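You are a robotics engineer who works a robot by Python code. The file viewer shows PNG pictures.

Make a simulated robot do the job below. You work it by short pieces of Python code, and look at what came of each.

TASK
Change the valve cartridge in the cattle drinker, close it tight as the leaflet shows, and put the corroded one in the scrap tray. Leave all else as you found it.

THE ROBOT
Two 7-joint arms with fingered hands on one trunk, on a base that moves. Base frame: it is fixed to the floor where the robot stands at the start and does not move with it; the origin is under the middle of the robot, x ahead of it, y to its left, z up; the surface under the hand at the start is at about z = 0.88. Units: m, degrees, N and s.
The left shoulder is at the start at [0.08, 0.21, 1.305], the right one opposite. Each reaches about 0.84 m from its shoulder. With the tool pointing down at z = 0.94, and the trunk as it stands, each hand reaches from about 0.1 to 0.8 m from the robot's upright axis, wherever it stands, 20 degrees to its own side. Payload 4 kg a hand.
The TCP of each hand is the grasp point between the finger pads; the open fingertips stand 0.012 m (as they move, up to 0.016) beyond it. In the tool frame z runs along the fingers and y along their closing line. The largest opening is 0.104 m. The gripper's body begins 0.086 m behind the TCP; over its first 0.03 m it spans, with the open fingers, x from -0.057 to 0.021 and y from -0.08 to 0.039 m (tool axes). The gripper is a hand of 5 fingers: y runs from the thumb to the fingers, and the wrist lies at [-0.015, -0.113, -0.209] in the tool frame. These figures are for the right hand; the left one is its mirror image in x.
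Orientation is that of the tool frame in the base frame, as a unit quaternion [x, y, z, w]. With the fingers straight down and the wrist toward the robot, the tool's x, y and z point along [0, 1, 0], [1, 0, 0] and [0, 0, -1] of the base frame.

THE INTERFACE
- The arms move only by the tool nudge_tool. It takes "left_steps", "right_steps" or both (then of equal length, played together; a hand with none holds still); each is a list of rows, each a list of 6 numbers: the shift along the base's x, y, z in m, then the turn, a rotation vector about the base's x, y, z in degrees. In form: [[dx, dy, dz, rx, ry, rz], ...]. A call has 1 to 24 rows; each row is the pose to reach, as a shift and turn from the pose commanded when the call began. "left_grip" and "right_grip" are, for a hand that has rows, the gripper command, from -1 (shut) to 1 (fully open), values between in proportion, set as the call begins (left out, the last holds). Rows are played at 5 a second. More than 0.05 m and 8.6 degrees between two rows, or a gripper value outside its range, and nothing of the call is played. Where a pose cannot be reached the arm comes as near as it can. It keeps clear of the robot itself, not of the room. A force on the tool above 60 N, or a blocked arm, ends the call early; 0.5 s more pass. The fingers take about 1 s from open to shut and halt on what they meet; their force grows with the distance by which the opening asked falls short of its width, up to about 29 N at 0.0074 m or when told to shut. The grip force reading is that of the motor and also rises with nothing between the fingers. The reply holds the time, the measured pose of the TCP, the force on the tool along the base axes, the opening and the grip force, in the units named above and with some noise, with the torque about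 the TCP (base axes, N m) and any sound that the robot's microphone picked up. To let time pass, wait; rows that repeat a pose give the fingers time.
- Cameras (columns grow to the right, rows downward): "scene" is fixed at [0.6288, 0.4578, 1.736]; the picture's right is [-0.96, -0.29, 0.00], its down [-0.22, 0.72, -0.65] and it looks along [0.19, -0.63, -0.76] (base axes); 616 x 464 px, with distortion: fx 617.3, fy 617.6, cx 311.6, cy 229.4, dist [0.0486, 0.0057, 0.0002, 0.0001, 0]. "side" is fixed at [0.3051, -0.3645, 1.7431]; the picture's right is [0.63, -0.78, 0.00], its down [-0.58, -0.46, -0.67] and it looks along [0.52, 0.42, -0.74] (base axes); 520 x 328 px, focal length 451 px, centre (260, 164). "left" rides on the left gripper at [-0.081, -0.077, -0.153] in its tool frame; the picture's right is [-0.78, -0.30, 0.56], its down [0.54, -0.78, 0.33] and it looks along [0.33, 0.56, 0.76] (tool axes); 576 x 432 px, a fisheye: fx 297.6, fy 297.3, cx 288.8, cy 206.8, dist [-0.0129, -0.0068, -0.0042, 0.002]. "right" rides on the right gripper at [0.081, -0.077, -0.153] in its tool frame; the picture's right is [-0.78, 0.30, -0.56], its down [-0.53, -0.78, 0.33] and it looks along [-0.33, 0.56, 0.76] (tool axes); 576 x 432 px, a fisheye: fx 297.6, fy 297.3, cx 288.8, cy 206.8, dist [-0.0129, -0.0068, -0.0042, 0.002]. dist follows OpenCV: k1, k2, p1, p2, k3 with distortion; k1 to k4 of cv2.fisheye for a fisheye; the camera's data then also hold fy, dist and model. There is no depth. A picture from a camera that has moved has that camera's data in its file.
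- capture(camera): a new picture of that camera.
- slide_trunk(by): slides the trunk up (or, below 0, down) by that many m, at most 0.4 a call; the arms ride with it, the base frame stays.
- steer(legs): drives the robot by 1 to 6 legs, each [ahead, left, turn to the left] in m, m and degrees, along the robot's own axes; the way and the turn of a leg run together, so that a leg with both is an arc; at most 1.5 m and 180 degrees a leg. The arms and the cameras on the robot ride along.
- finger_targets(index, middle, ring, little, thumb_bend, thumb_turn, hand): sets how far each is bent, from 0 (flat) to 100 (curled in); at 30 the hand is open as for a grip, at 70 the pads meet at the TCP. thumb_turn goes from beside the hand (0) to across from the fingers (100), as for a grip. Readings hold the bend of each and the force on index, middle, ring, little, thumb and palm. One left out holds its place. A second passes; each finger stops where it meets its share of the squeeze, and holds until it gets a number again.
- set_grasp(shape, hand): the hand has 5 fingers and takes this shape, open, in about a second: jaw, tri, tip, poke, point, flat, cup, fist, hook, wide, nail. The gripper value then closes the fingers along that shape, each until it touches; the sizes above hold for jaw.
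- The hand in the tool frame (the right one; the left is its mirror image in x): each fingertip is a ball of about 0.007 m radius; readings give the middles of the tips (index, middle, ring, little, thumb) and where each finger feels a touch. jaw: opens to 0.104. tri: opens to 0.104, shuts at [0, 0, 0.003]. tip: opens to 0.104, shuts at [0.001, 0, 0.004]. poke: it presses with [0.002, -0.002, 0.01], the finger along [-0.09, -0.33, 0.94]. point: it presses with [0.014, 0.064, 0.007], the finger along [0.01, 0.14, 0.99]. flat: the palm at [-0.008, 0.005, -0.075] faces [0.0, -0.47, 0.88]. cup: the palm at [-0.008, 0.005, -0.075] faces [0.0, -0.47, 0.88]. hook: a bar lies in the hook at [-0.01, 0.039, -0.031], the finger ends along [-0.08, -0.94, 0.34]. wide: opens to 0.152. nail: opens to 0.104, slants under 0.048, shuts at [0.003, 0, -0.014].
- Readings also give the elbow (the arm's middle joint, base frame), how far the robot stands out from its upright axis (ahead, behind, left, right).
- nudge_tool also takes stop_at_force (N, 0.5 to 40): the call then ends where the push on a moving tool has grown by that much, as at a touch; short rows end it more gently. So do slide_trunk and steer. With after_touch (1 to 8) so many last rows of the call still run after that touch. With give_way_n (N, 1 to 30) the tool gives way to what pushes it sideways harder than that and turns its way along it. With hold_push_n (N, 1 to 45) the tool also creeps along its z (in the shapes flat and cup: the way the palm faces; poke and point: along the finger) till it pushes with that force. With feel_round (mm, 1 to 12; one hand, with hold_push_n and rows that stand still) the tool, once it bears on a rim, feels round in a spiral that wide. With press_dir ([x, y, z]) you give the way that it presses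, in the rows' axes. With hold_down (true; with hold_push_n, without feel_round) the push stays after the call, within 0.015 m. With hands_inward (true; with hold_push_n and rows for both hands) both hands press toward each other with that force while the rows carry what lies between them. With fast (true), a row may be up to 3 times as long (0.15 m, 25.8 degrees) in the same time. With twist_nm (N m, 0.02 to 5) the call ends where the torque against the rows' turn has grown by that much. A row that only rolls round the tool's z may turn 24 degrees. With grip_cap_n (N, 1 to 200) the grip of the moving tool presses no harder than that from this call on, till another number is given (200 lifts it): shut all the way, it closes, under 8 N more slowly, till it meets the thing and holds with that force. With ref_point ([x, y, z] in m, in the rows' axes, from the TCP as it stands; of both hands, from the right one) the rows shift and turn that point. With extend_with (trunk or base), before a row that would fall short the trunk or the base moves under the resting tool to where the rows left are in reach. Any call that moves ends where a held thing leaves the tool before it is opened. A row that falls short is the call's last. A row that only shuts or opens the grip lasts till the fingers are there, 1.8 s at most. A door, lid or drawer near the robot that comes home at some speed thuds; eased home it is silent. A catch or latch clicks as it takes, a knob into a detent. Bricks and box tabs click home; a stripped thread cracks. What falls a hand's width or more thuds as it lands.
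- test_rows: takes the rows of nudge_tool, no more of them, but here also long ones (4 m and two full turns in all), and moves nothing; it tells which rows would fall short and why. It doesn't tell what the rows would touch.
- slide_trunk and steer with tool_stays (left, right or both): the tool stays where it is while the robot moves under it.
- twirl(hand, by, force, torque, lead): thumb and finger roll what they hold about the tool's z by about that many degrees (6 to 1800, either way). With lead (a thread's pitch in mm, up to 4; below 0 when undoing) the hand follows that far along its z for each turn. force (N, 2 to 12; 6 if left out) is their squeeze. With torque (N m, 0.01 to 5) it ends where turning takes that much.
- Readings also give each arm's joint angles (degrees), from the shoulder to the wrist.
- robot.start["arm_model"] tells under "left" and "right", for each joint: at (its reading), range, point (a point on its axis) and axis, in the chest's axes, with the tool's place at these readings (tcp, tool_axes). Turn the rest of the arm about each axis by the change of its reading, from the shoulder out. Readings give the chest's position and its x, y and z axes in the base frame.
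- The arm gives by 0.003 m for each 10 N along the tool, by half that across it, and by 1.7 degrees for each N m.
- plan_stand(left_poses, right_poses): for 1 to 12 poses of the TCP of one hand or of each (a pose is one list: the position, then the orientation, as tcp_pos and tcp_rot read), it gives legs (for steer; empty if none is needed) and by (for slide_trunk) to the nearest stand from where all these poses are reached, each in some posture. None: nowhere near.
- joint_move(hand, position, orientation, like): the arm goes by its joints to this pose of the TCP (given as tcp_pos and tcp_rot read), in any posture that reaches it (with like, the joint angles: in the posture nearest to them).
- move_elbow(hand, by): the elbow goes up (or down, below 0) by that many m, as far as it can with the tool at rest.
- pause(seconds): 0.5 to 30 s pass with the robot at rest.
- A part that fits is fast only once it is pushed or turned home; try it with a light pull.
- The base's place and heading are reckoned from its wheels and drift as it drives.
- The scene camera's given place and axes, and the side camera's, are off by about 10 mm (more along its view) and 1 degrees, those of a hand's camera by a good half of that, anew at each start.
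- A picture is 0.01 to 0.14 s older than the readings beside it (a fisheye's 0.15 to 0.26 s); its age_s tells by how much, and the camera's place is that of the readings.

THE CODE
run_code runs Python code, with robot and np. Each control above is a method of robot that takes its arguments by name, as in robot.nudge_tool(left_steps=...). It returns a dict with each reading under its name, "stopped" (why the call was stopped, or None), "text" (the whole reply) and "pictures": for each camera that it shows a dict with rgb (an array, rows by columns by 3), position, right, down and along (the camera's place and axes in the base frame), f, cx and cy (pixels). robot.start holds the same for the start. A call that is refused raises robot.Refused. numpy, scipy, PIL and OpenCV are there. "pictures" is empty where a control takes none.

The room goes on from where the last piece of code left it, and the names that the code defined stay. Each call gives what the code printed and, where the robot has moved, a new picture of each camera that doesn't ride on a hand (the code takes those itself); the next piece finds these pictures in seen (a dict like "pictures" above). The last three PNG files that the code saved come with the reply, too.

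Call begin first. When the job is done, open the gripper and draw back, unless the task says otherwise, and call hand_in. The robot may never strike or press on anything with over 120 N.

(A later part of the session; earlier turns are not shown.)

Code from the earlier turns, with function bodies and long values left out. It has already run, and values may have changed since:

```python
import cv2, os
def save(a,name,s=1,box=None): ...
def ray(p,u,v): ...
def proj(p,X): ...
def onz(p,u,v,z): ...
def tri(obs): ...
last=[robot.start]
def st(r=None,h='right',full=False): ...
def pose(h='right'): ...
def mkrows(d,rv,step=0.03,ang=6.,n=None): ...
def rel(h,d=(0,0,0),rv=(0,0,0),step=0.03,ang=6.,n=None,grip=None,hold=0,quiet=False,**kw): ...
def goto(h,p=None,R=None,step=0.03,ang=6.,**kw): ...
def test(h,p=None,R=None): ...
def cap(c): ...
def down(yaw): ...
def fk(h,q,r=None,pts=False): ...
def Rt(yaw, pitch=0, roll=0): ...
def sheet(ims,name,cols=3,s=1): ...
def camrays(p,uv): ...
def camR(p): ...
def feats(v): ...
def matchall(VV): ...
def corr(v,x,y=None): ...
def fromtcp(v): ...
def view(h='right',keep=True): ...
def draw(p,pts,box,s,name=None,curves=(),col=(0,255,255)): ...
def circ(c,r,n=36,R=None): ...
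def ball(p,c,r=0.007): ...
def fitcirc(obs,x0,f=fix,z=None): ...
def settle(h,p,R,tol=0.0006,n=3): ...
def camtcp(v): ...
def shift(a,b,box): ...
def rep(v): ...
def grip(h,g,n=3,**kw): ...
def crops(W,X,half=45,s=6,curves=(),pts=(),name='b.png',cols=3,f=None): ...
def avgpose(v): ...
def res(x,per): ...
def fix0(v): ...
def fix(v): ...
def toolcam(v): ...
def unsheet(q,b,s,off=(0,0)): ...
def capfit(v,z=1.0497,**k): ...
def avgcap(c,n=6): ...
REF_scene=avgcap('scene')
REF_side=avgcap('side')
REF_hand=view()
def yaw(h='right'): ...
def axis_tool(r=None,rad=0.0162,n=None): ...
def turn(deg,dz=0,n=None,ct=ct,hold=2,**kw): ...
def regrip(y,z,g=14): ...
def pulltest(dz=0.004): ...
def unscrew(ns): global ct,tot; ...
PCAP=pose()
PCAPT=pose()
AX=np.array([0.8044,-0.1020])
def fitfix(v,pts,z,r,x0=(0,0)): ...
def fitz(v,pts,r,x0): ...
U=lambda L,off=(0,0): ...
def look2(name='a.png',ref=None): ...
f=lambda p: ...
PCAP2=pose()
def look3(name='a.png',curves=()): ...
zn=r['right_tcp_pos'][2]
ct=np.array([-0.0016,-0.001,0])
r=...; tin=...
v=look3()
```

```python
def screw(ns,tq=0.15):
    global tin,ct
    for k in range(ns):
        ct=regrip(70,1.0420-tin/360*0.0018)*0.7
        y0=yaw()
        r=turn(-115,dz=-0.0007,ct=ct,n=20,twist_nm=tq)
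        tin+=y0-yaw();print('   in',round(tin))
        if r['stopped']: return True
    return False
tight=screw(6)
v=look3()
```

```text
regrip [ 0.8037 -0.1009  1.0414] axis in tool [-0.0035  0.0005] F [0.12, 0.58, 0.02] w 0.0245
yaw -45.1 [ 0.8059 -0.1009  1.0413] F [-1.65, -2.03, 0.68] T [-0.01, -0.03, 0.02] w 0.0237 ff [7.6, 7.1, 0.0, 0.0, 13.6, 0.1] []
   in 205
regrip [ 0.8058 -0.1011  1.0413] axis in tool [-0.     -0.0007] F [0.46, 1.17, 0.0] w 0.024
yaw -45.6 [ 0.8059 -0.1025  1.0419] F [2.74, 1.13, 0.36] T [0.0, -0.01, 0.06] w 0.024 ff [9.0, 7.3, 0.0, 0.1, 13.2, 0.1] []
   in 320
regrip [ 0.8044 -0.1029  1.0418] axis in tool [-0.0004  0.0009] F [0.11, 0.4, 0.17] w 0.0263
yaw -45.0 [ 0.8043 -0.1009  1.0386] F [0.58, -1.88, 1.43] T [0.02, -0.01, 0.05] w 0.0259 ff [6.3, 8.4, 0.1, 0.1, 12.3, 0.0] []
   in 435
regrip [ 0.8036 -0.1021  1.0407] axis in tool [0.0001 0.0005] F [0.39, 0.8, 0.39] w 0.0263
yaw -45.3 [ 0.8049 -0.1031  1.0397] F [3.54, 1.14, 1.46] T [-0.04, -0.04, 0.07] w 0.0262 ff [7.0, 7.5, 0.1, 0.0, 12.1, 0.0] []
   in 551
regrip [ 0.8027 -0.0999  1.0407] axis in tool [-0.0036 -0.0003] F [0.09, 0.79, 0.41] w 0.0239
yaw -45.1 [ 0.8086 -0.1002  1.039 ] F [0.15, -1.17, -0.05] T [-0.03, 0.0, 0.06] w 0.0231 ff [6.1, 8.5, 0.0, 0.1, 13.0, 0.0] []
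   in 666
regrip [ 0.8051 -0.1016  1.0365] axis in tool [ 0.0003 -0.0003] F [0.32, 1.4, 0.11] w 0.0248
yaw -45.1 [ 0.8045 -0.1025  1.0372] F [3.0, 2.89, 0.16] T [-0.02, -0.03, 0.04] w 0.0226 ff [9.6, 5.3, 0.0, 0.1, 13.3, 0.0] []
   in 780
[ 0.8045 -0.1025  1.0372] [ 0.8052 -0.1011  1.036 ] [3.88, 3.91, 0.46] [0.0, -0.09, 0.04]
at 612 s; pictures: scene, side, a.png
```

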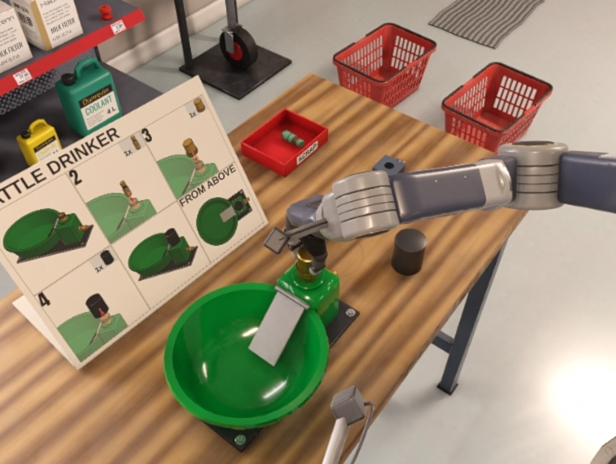

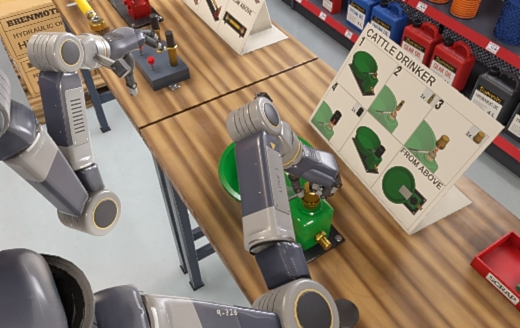

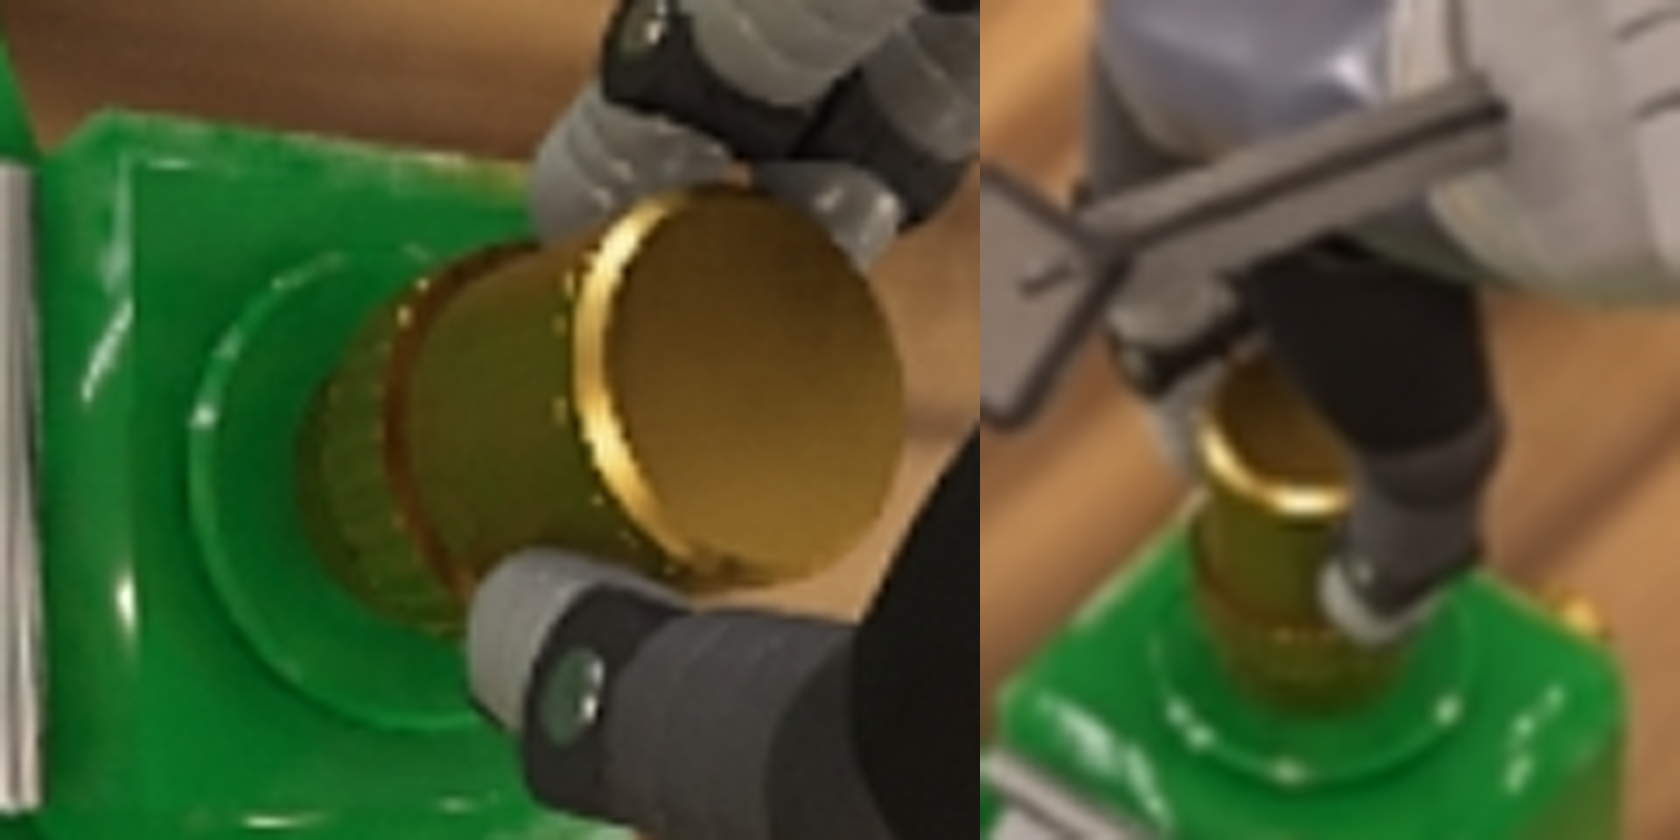

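```python
tight=screw(4)
v=look3()
```

```text
regrip [ 0.8041 -0.1033  1.0372] axis in tool [-0.0014  0.001 ] F [0.4, 0.83, 0.0] w 0.0252
yaw -45.2 [ 0.8057 -0.1014  1.0358] F [2.58, 0.75, 1.66] T [-0.02, -0.04, 0.06] w 0.0244 ff [8.7, 7.6, 0.1, 0.0, 12.3, 0.0] []
   in 896
regrip [ 0.8055 -0.1012  1.0376] axis in tool [ 0.0018 -0.001 ] F [0.33, 0.76, 0.13] w 0.0244
yaw -45.2 [ 0.8041 -0.104   1.0373] F [2.64, 1.5, 1.55] T [-0.01, 0.0, -0.01] w 0.0225 ff [6.9, 7.1, 0.2, 0.0, 12.9, 0.0] []
   in 1011
regrip [ 0.8047 -0.1018  1.0377] axis in tool [-0.0009 -0.0001] F [0.06, 0.31, 0.14] w 0.0254
yaw -45.0 [ 0.8051 -0.1022  1.0369] F [-0.41, 0.72, -0.13] T [0.01, 0.01, 0.06] w 0.0256 ff [3.9, 4.9, 0.0, 0.0, 9.1, 0.1] []
   in 1125
regrip [ 0.8058 -0.101   1.0361] axis in tool [-0.0011 -0.0013] F [0.38, 0.93, -0.01] w 0.0231
yaw -45.1 [ 0.8068 -0.1044  1.0348] F [0.29, 1.21, 0.44] T [-0.03, -0.01, 0.05] w 0.0227 ff [5.1, 4.3, 0.1, 0.0, 9.7, 0.0] []
   in 1240
[ 0.8068 -0.1044  1.0349] [ 0.8064 -0.104   1.0356] [-0.37, 0.95, -0.5] [-0.03, -0.04, 0.03]
at 666 s; pictures: scene, side, a.png
```

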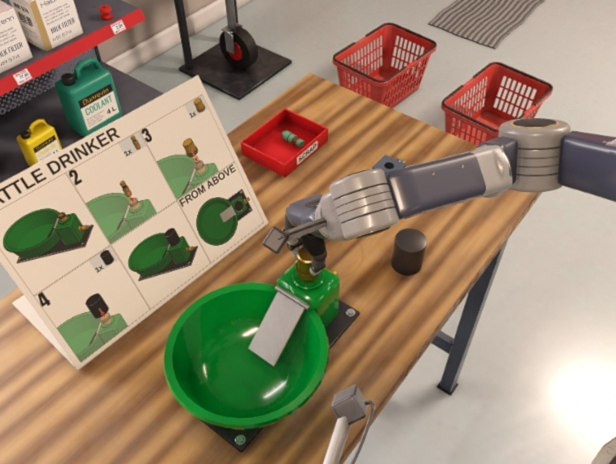

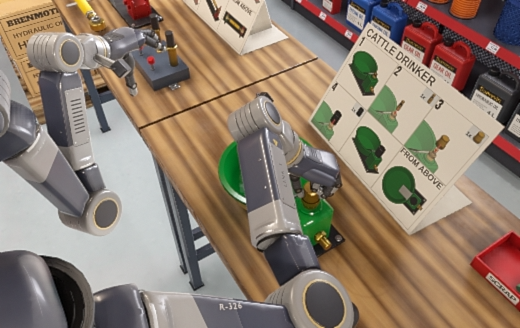

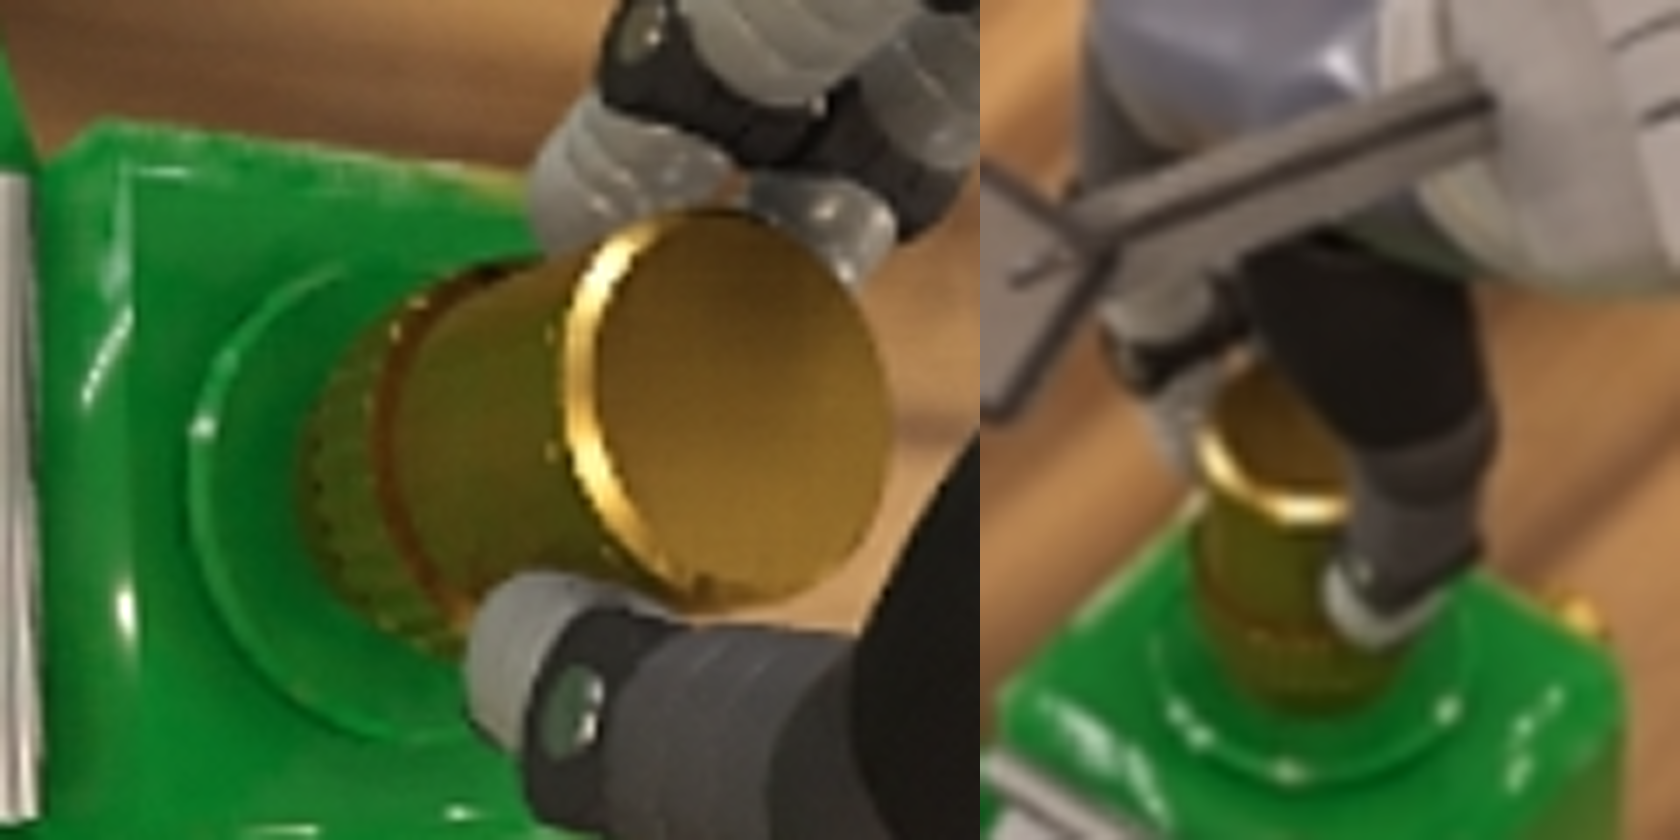

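```python
def firm(step=15,tq=0.2,g=200,z=1.0365,y1=-45):
    global tin,ct
    ct=regrip(70,z,g=g)*0.7
    last[0]=robot.pause(seconds=1);print(last[0]['right_finger forces'],last[0]['right_ft_torque'])
    while yaw()>y1+step/2:
        y0=yaw();r=turn(-step,dz=-step/360*0.0015,ct=ct,n=4,twist_nm=tq);tin+=y0-yaw()
        if r['stopped'] or r['right_ft_torque'][2]>0.2: print('in',tin);return True
    print('in',tin);return False
tight=firm()
if not tight: tight=firm()
v=look3()
```

```text
regrip [ 0.8031 -0.0991  1.0371] axis in tool [-0.0023 -0.0009] F [-0.5, -0.29, 0.09] w 0.0198
[13.2, 12.4, 0.1, 0.0, 28.3, 0.0] [0.01, 0.03, 0.01]
yaw 54.8 [ 0.8037 -0.0984  1.037 ] F [-3.98, -0.99, 0.11] T [-0.01, 0.06, 0.0] w 0.0195 ff [13.1, 13.2, 0.1, 0.2, 29.7, 0.0] []
yaw 40.4 [ 0.8039 -0.0979  1.0359] F [-5.36, 0.53, 0.39] T [0.04, 0.0, 0.03] w 0.0198 ff [18.1, 15.7, 0.1, 0.1, 30.7, 0.0] []
yaw 25.3 [ 0.804  -0.0973  1.0373] F [-3.48, 2.9, 0.55] T [0.02, 0.0, 0.02] w 0.0198 ff [18.5, 15.8, 0.1, 0.0, 30.3, 0.0] []
yaw 10.1 [ 0.8044 -0.0984  1.0367] F [-1.26, 2.6, 0.13] T [0.04, -0.03, -0.06] w 0.0192 ff [16.7, 18.4, 0.0, 0.1, 28.5, 0.0] []
yaw -4.9 [ 0.8064 -0.0976  1.0377] F [-0.94, 3.11, 0.42] T [0.02, -0.08, 0.05] w 0.0192 ff [18.0, 16.3, 0.0, 0.0, 28.9, 0.0] []
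yaw -19.8 [ 0.8082 -0.0993  1.0365] F [-0.76, -0.15, 0.56] T [0.0, -0.05, 0.04] w 0.0194 ff [16.2, 14.7, 0.0, 0.1, 28.7, 0.0] []
yaw -35.2 [ 0.8076 -0.101   1.0368] F [2.37, 0.67, 1.4] T [0.02, 0.02, 0.04] w 0.0199 ff [19.4, 16.1, 0.0, 0.1, 27.7, 0.1] []
yaw -50.1 [ 0.8077 -0.1007  1.0362] F [1.86, -1.25, 2.14] T [0.03, 0.0, 0.06] w 0.0199 ff [19.2, 17.2, 0.0, 0.0, 27.3, 0.0] []
in 1360.1962190257868
regrip [ 0.8037 -0.1033  1.0351] axis in tool [-0.0015  0.0016] F [0.08, 0.52, 0.1] w 0.0224
[13.5, 12.8, 0.0, 0.0, 26.7, 0.0] [-0.03, 0.0, 0.0]
yaw 55.1 [ 0.8032 -0.1034  1.0358] F [-2.76, -0.49, 0.44] T [0.02, 0.01, 0.04] w 0.0219 ff [13.4, 12.6, 0.0, 0.1, 28.6, 0.1] []
yaw 40.0 [ 0.8042 -0.1017  1.0361] F [-2.67, -1.39, 0.14] T [-0.02, 0.04, 0.04] w 0.0214 ff [13.3, 12.5, 0.0, 0.1, 28.9, 0.1] []
yaw 25.2 [ 0.8043 -0.1015  1.0361] F [-1.46, -0.36, 0.09] T [0.0, -0.02, 0.05] w 0.0217 ff [14.3, 13.1, 0.1, 0.0, 28.2, 0.0] []
yaw 10.0 [ 0.8034 -0.1007  1.0353] F [-2.57, -1.14, 0.02] T [-0.02, 0.0, 0.06] w 0.0216 ff [13.4, 13.0, 0.0, 0.0, 28.8, 0.1] []
yaw -4.6 [ 0.8036 -0.1002  1.0354] F [-0.44, 1.15, -0.25] T [0.03, -0.01, 0.1] w 0.0216 ff [15.3, 13.9, 0.1, 0.1, 28.1, 0.0] []
yaw -19.5 [ 0.8051 -0.1004  1.0357] F [-0.81, 1.58, 0.55] T [0.01, -0.01, 0.14] w 0.0212 ff [17.1, 14.1, 0.1, 0.0, 28.9, 0.1] []
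yaw -34.6 [ 0.8056 -0.0995  1.0357] F [-0.67, 0.89, -0.07] T [0.03, -0.03, 0.22] w 0.0213 ff [16.9, 14.5, 0.0, 0.0, 29.3, 0.0] []
in 1464.7232864276325
[ 0.8055 -0.0997  1.0357] [ 0.8065 -0.0989  1.0361] [-0.98, 1.25, -0.31] [0.0, -0.02, 0.23]
at 707 s; pictures: scene, side, a.png
```

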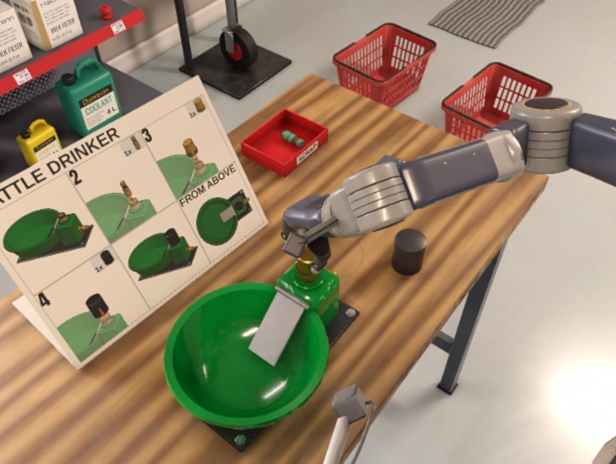

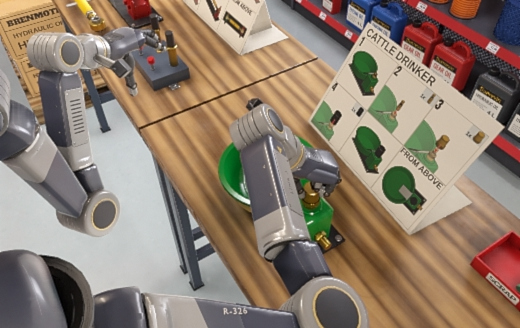

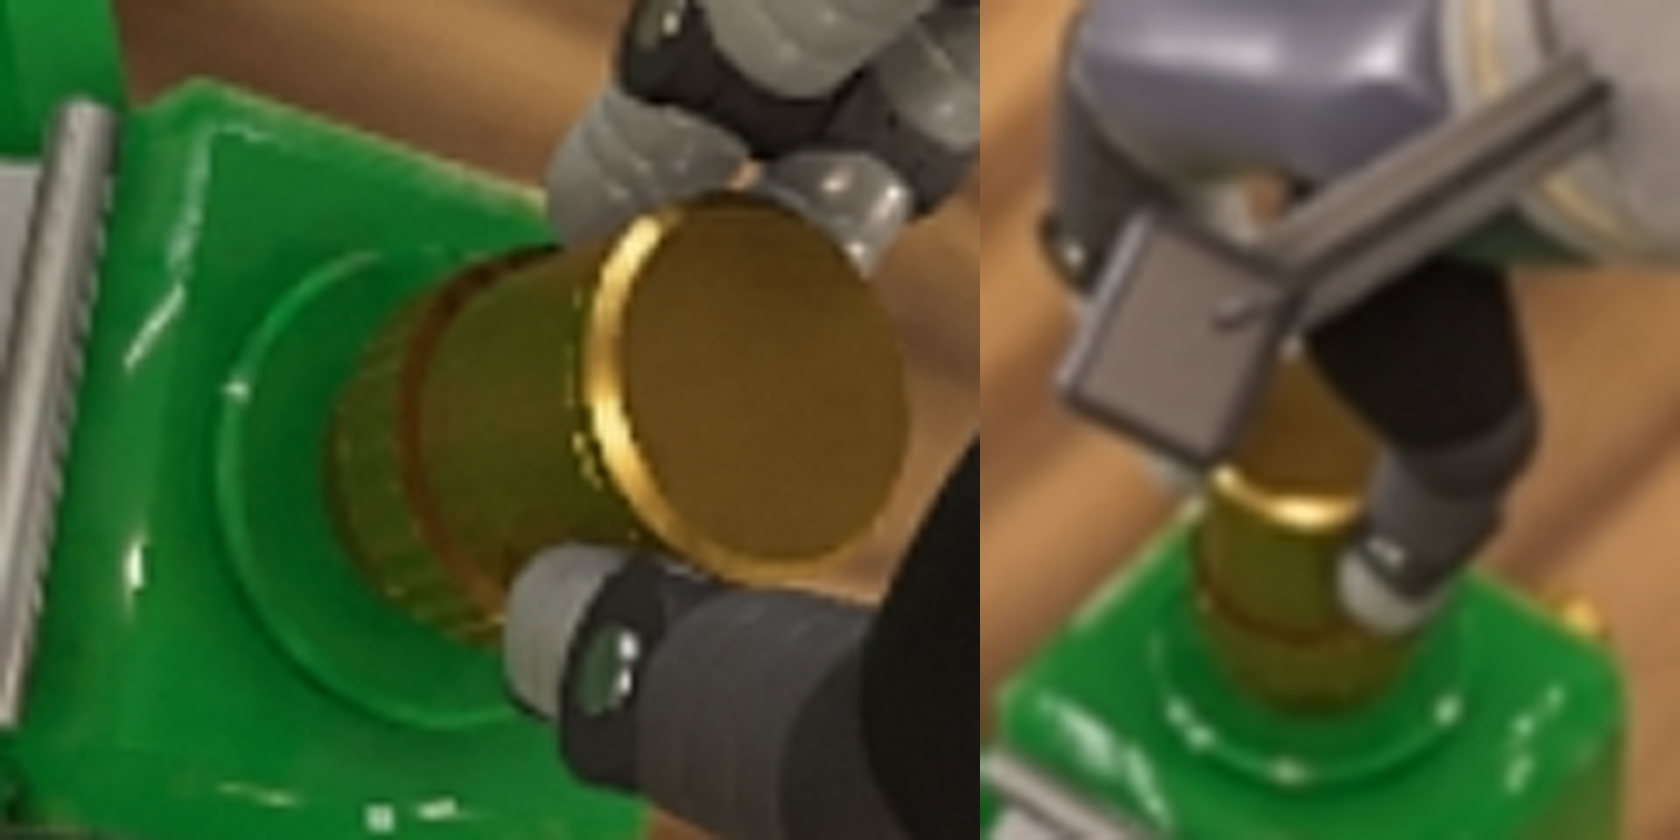

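```python
def mT(n=4):
    T=[]
    for i in range(n):
        last[0]=robot.pause(seconds=0.5);T.append(last[0]['right_ft_torque'][2])
    return round(float(np.mean(T)),3)
print(mT(),last[0]['right_fingertips'])
ims=[draw(toolcam(view(keep=False)),[],(230,225,340,320),6)]
for i in range(3):
    y0=yaw();r=turn(-4,ct=ct,n=3,twist_nm=0.15);tin+=y0-yaw()
    t=mT();print('   mean torque',t,last[0]['right_fingertips'][:2],last[0]['right_fingertips'][4])
    ims.append(draw(toolcam(view(keep=False)),[],(230,225,340,320),6))
    if r['stopped'] or t>0.3: break
sheet(ims,'a.png',2)
```

```text
0.193 [[0.008, 0.0194, 0.0031], [-0.0074, 0.02, 0.0039], [-0.0258, -0.0047, -0.0656], [-0.0369, -0.0048, -0.0709], [-0.0002, -0.0189, 0.003]]
yaw -38.2 [ 0.8043 -0.0998  1.0359] F [0.23, -1.0, 2.24] T [-0.02, -0.04, 0.26] w 0.0207 ff [19.1, 14.1, 0.0, 0.0, 27.5, 0.0] []
   mean torque 0.273 [[0.008, 0.0194, 0.0031], [-0.0088, 0.0198, 0.0033]] [-0.0004, -0.019, 0.0031]
yaw -42.5 [ 0.8043 -0.1002  1.0359] F [-0.78, 0.19, 1.11] T [-0.02, -0.06, 0.29] w 0.0207 ff [18.9, 13.3, 0.0, 0.0, 28.6, 0.0] []
   mean torque 0.3 [[0.008, 0.0194, 0.0031], [-0.0088, 0.0198, 0.0033]] [-0.0003, -0.0185, 0.003]
yaw -46.5 [ 0.8045 -0.1002  1.0359] F [-0.28, 0.24, 1.55] T [-0.05, -0.06, 0.27] w 0.0206 ff [18.6, 13.9, 0.0, 0.1, 28.5, 0.0] []
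   mean torque 0.263 [[0.008, 0.0194, 0.0031], [-0.0088, 0.0198, 0.0033]] [-0.0013, -0.0192, 0.0041]
at 721 s; pictures: scene, side, a.png
```

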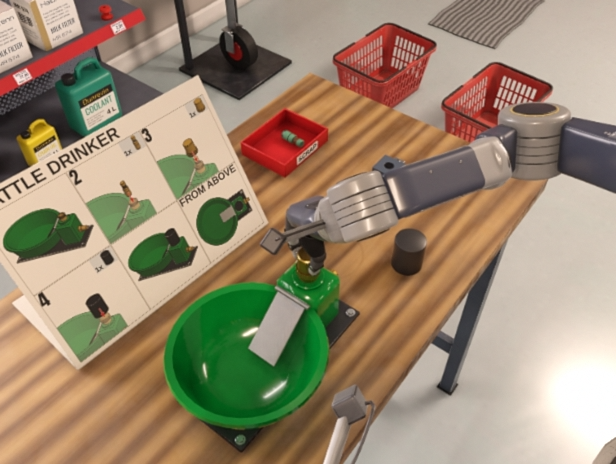

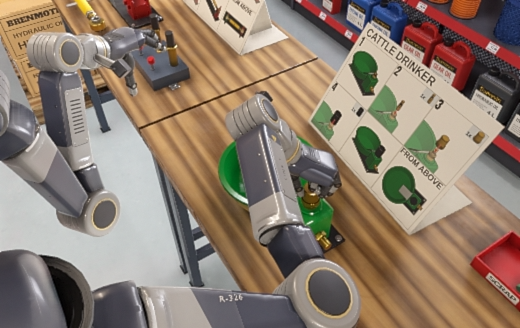

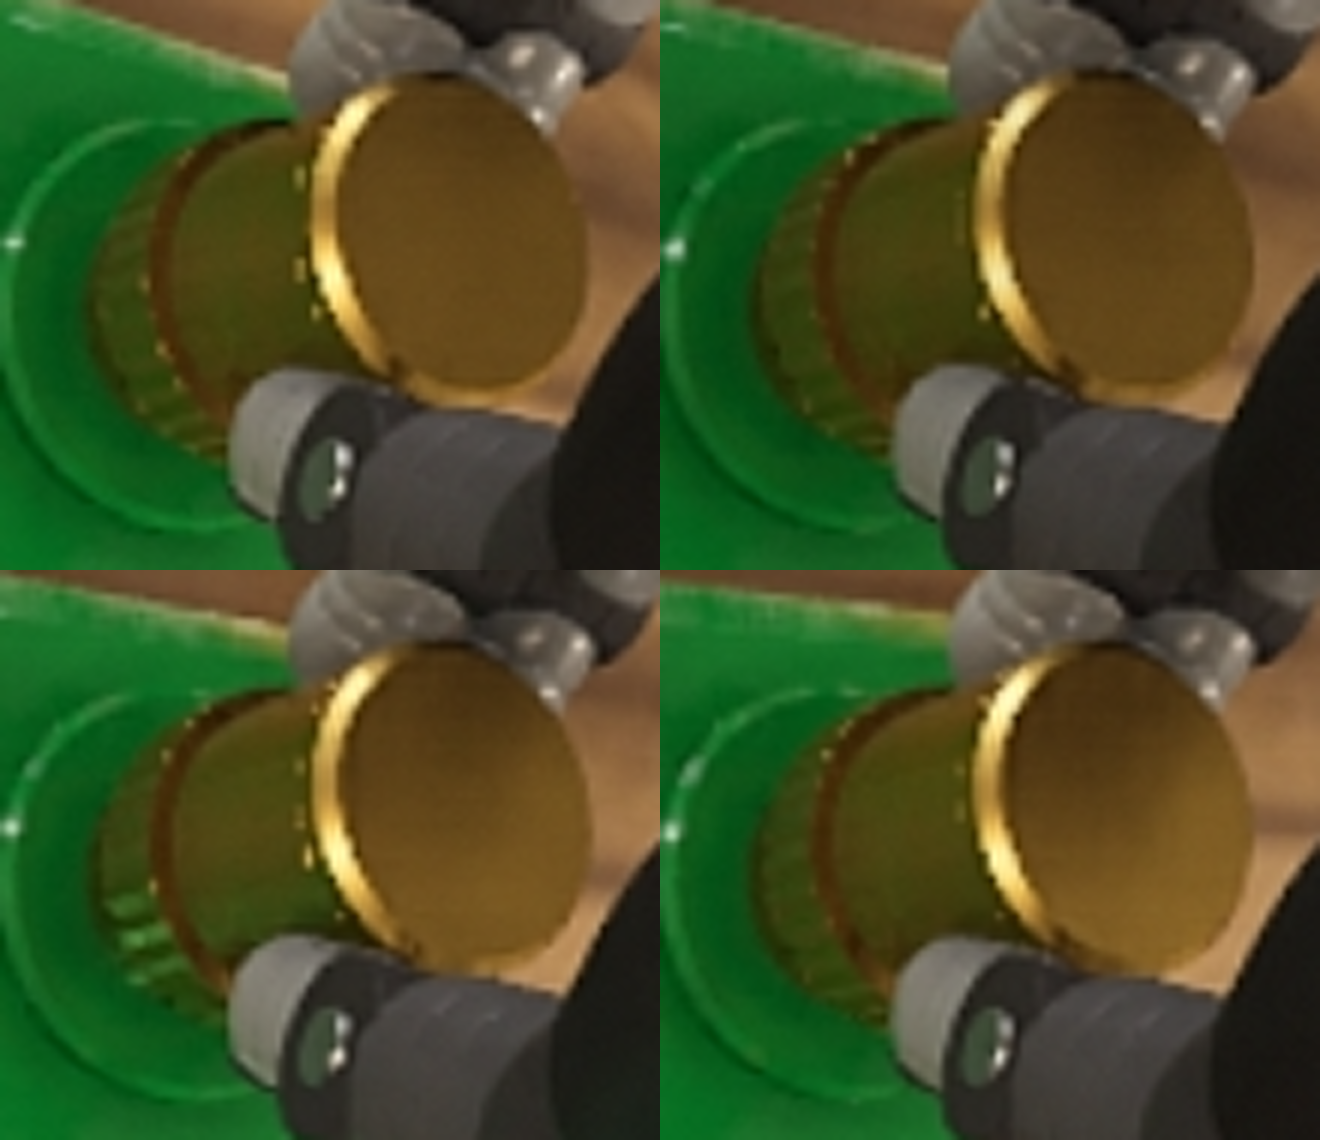

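```python
from scipy.ndimage import map_coordinates,gaussian_filter1d
def unwrap(img,t,c,zs,rad,angs,box=None,s=1):
    g=img.astype(float).mean(2)
    U=np.array([[proj(t,(c[0]+rad*np.cos(a),c[1]+rad*np.sin(a),z)) for a in np.radians(angs)] for z in zs])
    if box is not None: U=(U-np.array(box[:2])+0.5)*s-0.5
    return map_coordinates(g,[U[...,1],U[...,0]],order=3)
t=toolcam(v);angs=np.arange(-75,20,0.25);zs=np.linspace(0.010,0.032,60)
rows=[]
for a in ims:
    u=unwrap(a,t,(-0.0008,0.0006),zs,0.018,angs,(230,225),6)
    u=u-gaussian_filter1d(u,20,axis=1);rows.append(np.clip(128+u*14,0,255).astype(np.uint8));rows.append(np.zeros((3,len(angs)),np.uint8))
save(np.vstack(rows),'a.png',4)
```

```text
at 721 s; pictures: a.png
```

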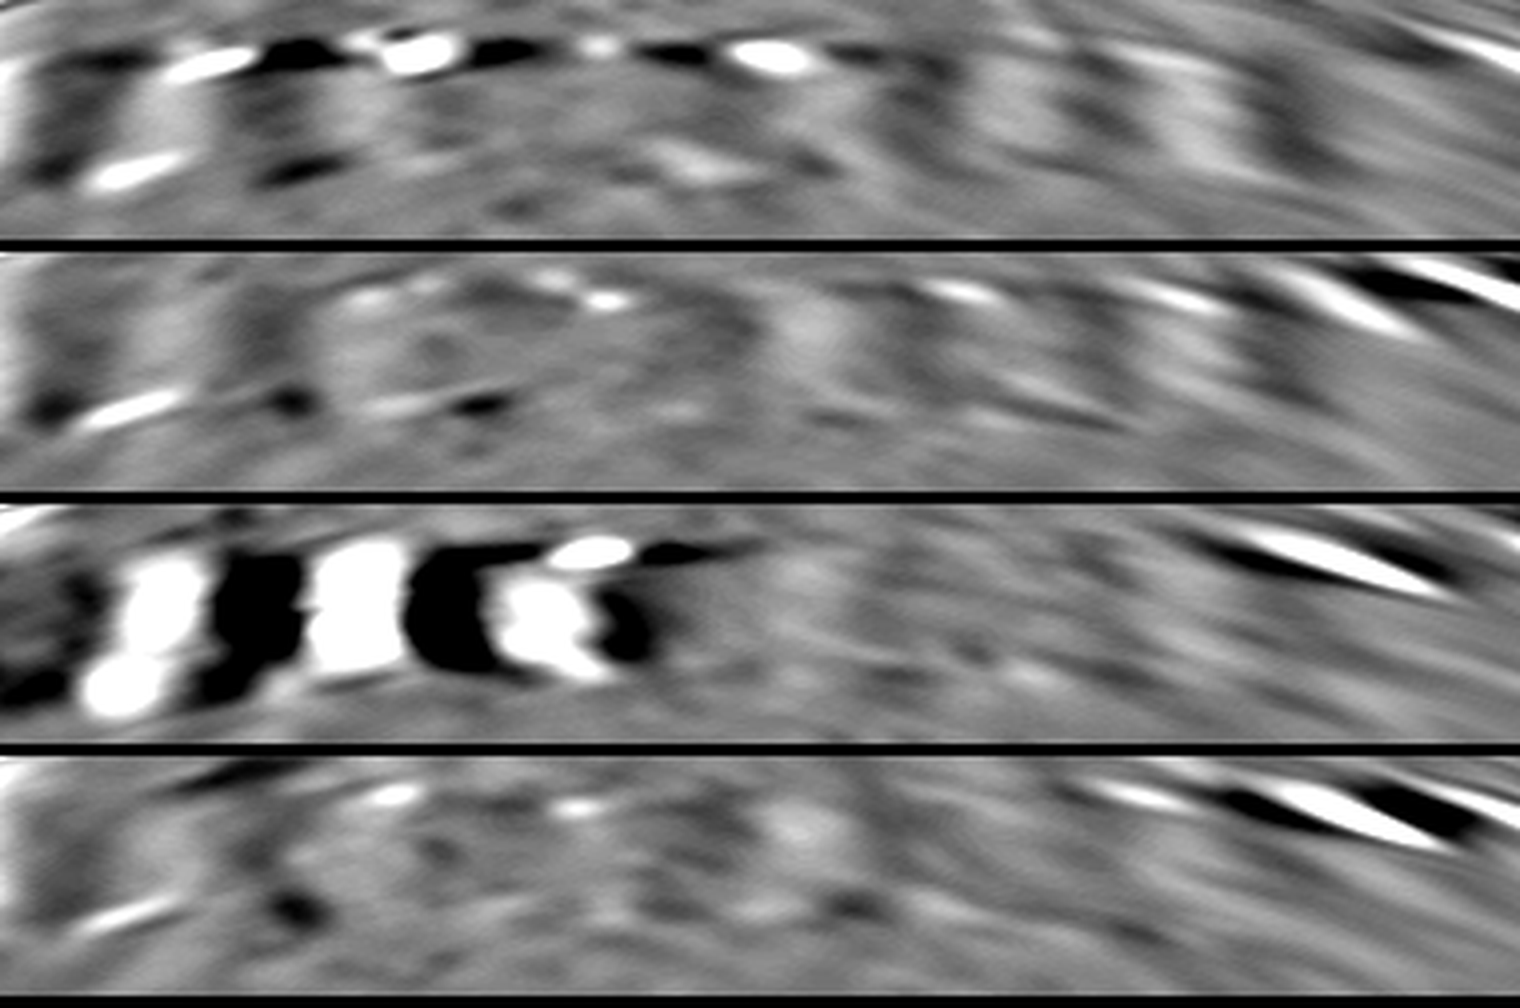

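```python
r=grip('right',0.3,n=4)
r=rel('right',(0,0,0.055),step=0.01,quiet=True)
goto('right',(0.76,-0.25,1.09),down(0),quiet=True)
NOW_scene=avgcap('scene');NOW_side=avgcap('side');NOW_hand=view()
def ecc(a,b,box,s=4):
    f=lambda p:cv2.resize(cv2.cvtColor(p['rgb'],cv2.COLOR_RGB2GRAY)[box[1]:box[3],box[0]:box[2]].astype(np.float32),None,fx=s,fy=s,interpolation=cv2.INTER_CUBIC)
    W=np.eye(2,3,dtype=np.float32);cc,W=cv2.findTransformECC(f(a),f(b),W,cv2.MOTION_TRANSLATION,(3,200,1e-7),None,3);return W[:,2]/s,round(cc,4)
print('scene cap',ecc(REF_scene,NOW_scene,(295,244,322,267)),'housing',ecc(REF_scene,NOW_scene,(278,283,335,303)))
print('side cap',ecc(REF_side,NOW_side,(302,183,323,198)),'housing',ecc(REF_side,NOW_side,(292,212,335,232)))
print('px per mm up',proj(REF_scene,(*AX,1.051))-proj(REF_scene,(*AX,1.05)),proj(REF_side,(*AX,1.051))-proj(REF_side,(*AX,1.05)))
f=lambda p:cv2.resize(p['rgb'][235:305,275:345],None,fx=10,fy=10,interpolation=cv2.INTER_CUBIC)
sheet([f(NOW_scene),f(REF_scene)],'a.png',2)
crops([NOW_hand,REF_hand],(*AX,1.02),half=40,s=9,name='b.png');
```

```text
t 722.7 stop: None pos [ 0.8061 -0.099   1.0349] rot [ 0.93   0.368 -0.003  0.   ] F [-0.1, -0.1, 0.1] T [-0.01, 0.02, 0.0] w 0.0675 gf 0.0
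    right joints allow a turn about the tool's z of: [90.0, -170.0]
   tips [[0.0087, 0.0408, 0.0043], [-0.0086, 0.0412, 0.0041], [-0.0244, -0.0075, -0.0561], [-0.0358, -0.0084, -0.0623], [0.0002, -0.0421, 0.0032]] ff [0.1, 0.1, 0.0, 0.1, 0.0, 0.1] []
scene cap (array([0.0213, 0.0557], dtype=float32), 0.9917) housing (array([0.0007, 0.0006], dtype=float32), 0.9997)
side cap (array([0.0254, 0.0455], dtype=float32), 0.9932) housing (array([ 0.0042, -0.0018], dtype=float32), 0.9977)
px per mm up [-0.0037 -0.4451] [ 0.0461 -0.3186]
at 733 s; pictures: scene, side, a.png, b.png
```

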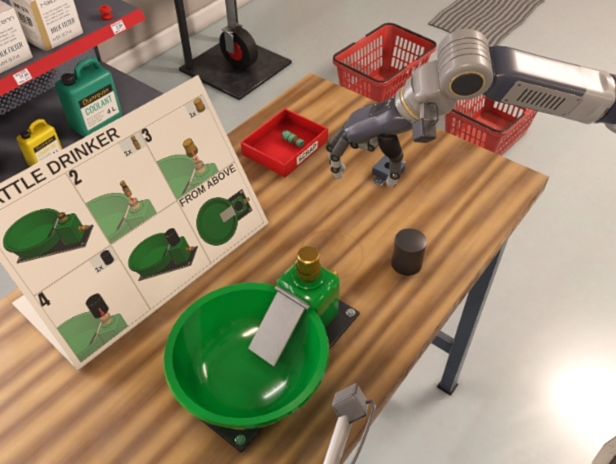

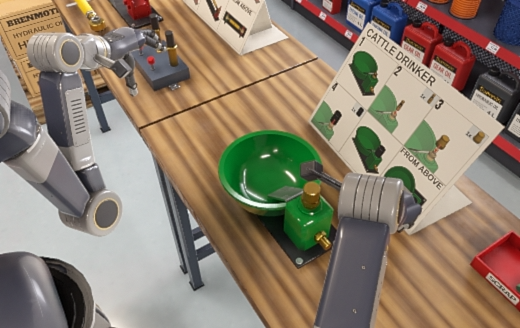

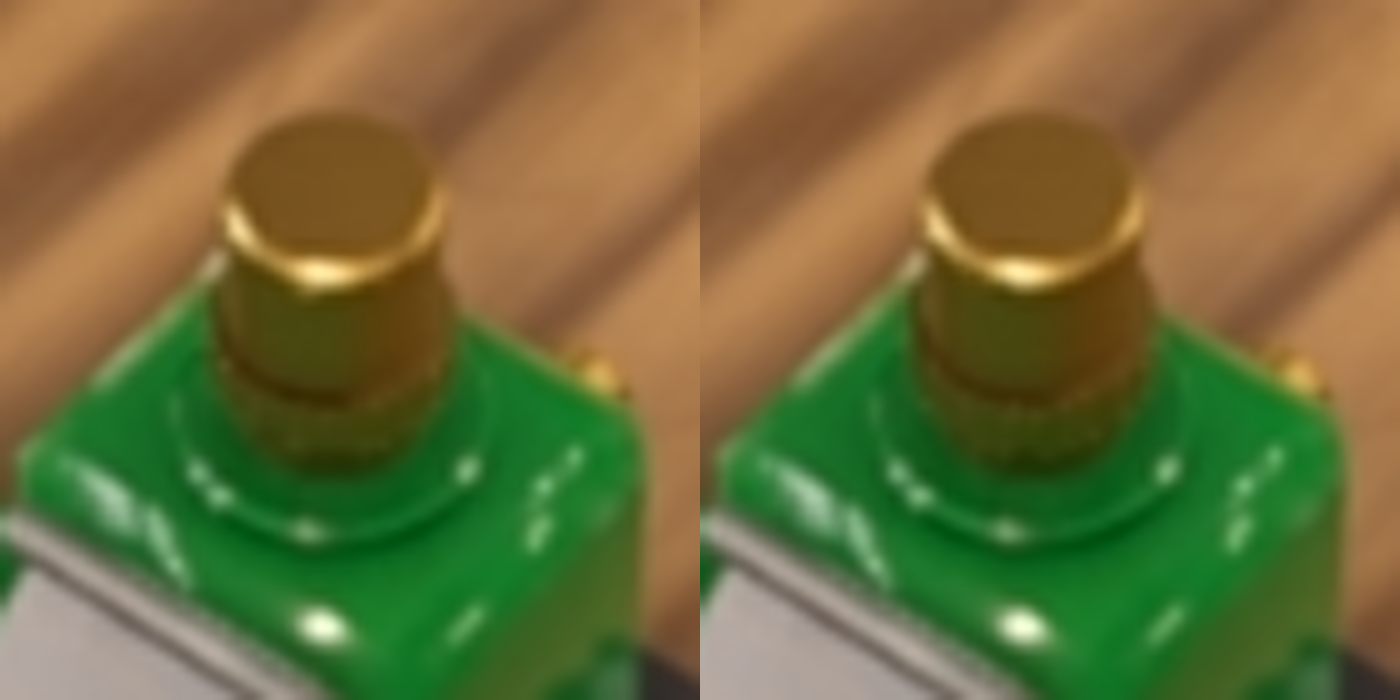

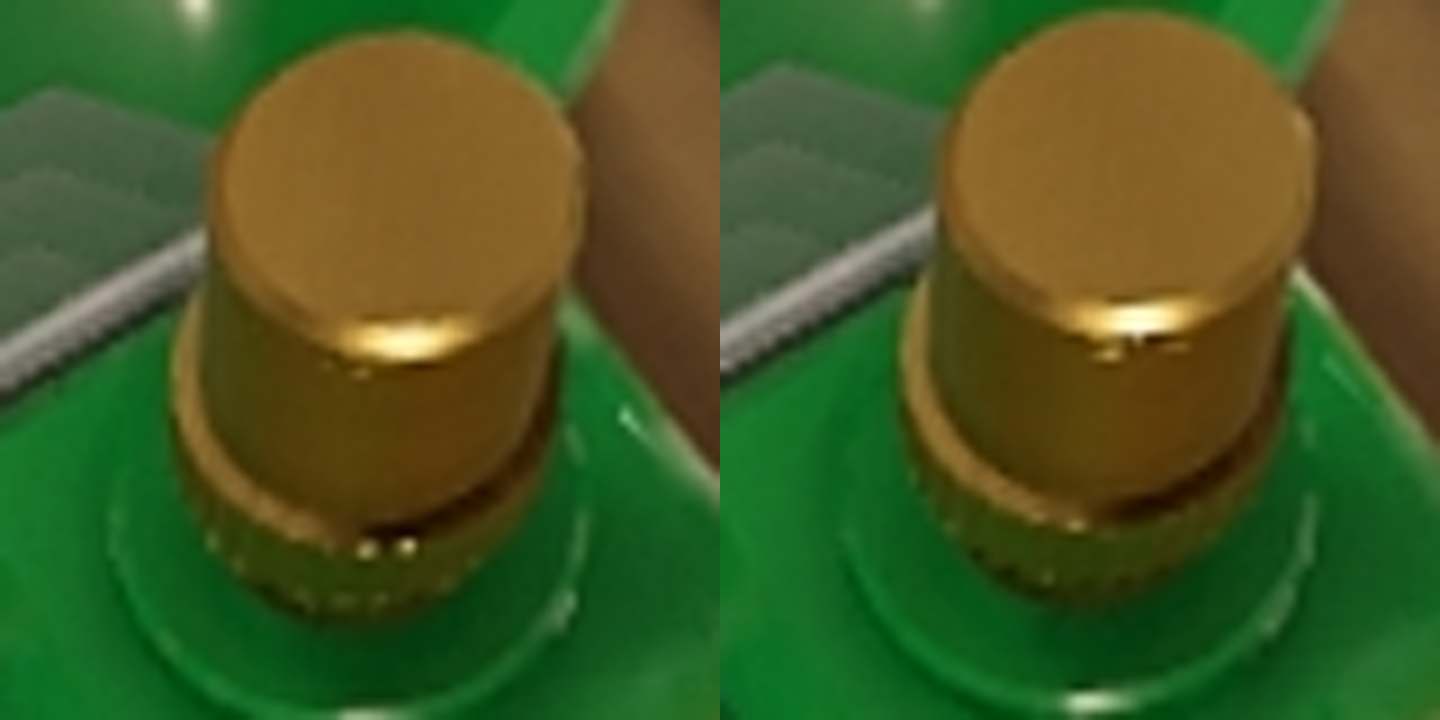

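```python
KX=np.array([0.6705,-0.2720])
goto('right',(*KX,1.02),down(5),grip=1,quiet=True)
r=goto('right',(*KX,0.975),down(5),step=0.01,quiet=True,hold=1)
v=view();print(v['tp'],camtcp(v))
a=draw(fix(v),[],(190,180,360,350),5,curves=[circ((0.6718,-0.2718,0.948),0.0275)])
r=goto('right',(*KX,0.930),down(5),step=0.005,stop_at_force=4,hold=1)
v=view();print(v['tp'],camtcp(v))
b2=draw(toolcam(v),[],(190,180,360,350),5,curves=[circ((0,0,-0.018),0.0275)])
sheet([a,b2],'a.png',2)
```

```text
[ 0.671  -0.2718  0.9769] [ 0.6699 -0.2706  0.9758]
t 739.0 stop: None pos [ 0.6702 -0.2691  0.9288] rot [ 0.677  0.736 -0.001 -0.005] F [-0.2, -0.4, 1.1] T [0.04, -0.01, 0.0] w 0.099 gf 0.0
    right joints allow a turn about the tool's z of: [100.0, -170.0]
[ 0.6703 -0.269   0.9288] [ 0.6708 -0.2691  0.9302]
at 740 s; pictures: scene, side, a.png
```

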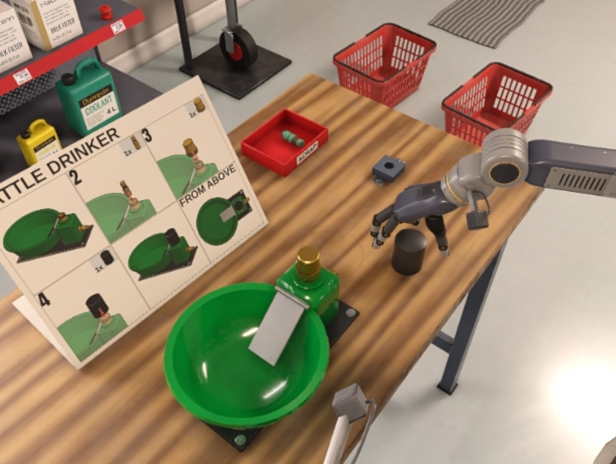

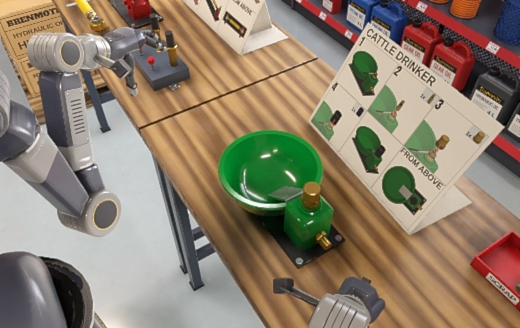

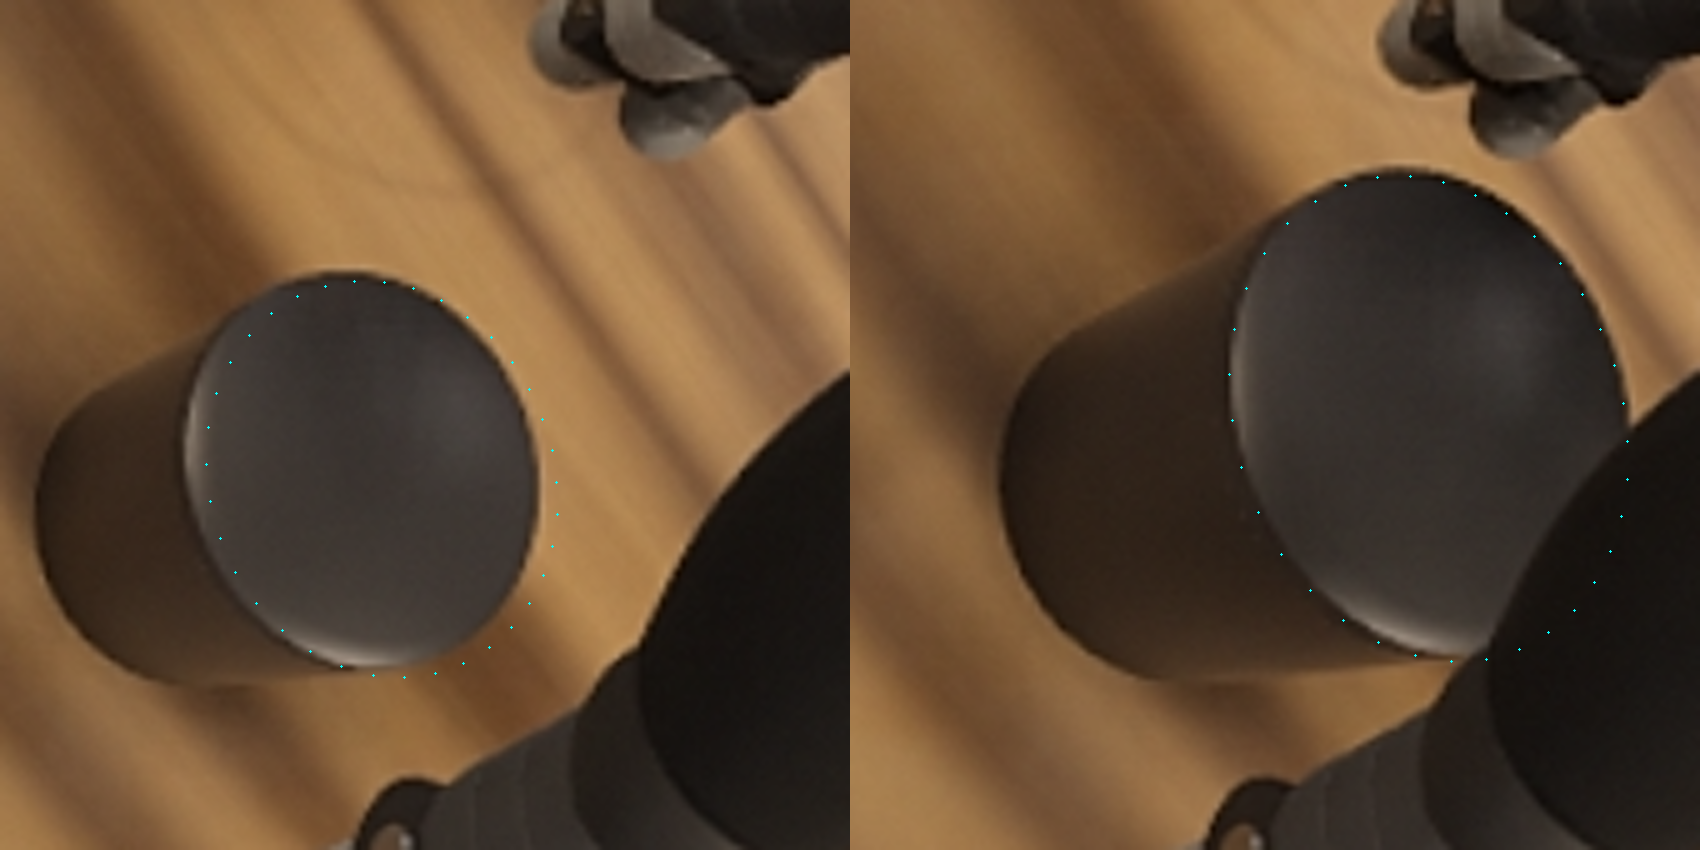

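```python
r=grip('right',-1,n=7,grip_cap_n=18);PK=pose()
print(axis_tool(rad=0.0274))
r=rel('right',(0,0,0.02),step=0.004,hold=1);print(r['right_finger forces'],axis_tool(rad=0.0274))
r=rel('right',(0,0,0.19),step=0.015,quiet=True)
ck=np.r_[axis_tool(rad=0.0274),0];print(ck)
p=np.r_[0.8046,-0.102,1.135]-down(5).apply(ck)
goto('right',p,down(5),step=0.02,quiet=True)
p[2]=1.112
r=goto('right',p,down(5),step=0.005,stop_at_force=3,hold=1)
def look4(name='a.png',curves=()):
    v=view();print(v['tp'],camtcp(v),last[0]['right_mean force'],last[0]['right_ft_torque'])
    a=draw(toolcam(v),[],(170,190,360,358),5,curves=curves)
    sc=avgcap('scene',3);c=cv2.resize(sc['rgb'][200:305,270:350],None,fx=8,fy=8,interpolation=cv2.INTER_CUBIC)
    save(np.hstack([a,c]),name);return v
v=look4()
```

```text
t 742.8 stop: None pos [ 0.6703 -0.269   0.9288] rot [ 0.677  0.736 -0.001 -0.005] F [0.3, -0.1, -0.5] T [-0.03, 0.01, 0.02] w 0.0466 gf 18.1
    right joints allow a turn about the tool's z of: [100.0, -170.0]
   tips [[0.0092, 0.0334, 0.0031], [-0.0084, 0.032, 0.0041], [-0.025, -0.0071, -0.0645], [-0.0361, -0.0061, -0.0704], [0.0004, -0.0305, 0.0026]] ff [8.8, 8.5, 0.1, 0.0, 17.2, 0.0] [('right_touch', [[0.009, 0.0287, 0.0043], [-0.0078, 0.0285, 0.0043], None, None, [0.001, -0.0253, 0.0028]])]
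[0.0009 0.0024]
t 744.1 stop: None pos [ 0.6711 -0.2703  0.9478] rot [ 0.677  0.736 -0.001 -0.005] F [0.6, 0.0, -0.8] T [0.01, 0.08, -0.01] w 0.0466 gf 17.7
    right joints allow a turn about the tool's z of: [90.0, -170.0]
[8.8, 8.4, 0.0, 0.1, 17.3, 0.0] [0.0019 0.0019]
[0.002  0.0018 0.    ]
t 752.0 stop: None pos [ 0.8034 -0.1026  1.1116] rot [0.676 0.737 0.001 0.   ] F [0.1, 0.6, -0.4] T [-0.03, 0.02, -0.03] w 0.0464 gf 17.9
    right joints allow a turn about the tool's z of: [130.0, -120.0]
[ 0.8033 -0.1026  1.1116] [ 0.8038 -0.103   1.1103] [-0.37, -0.21, -0.46] [-0.02, -0.01, 0.03]
at 754 s; pictures: scene, side, a.png
```

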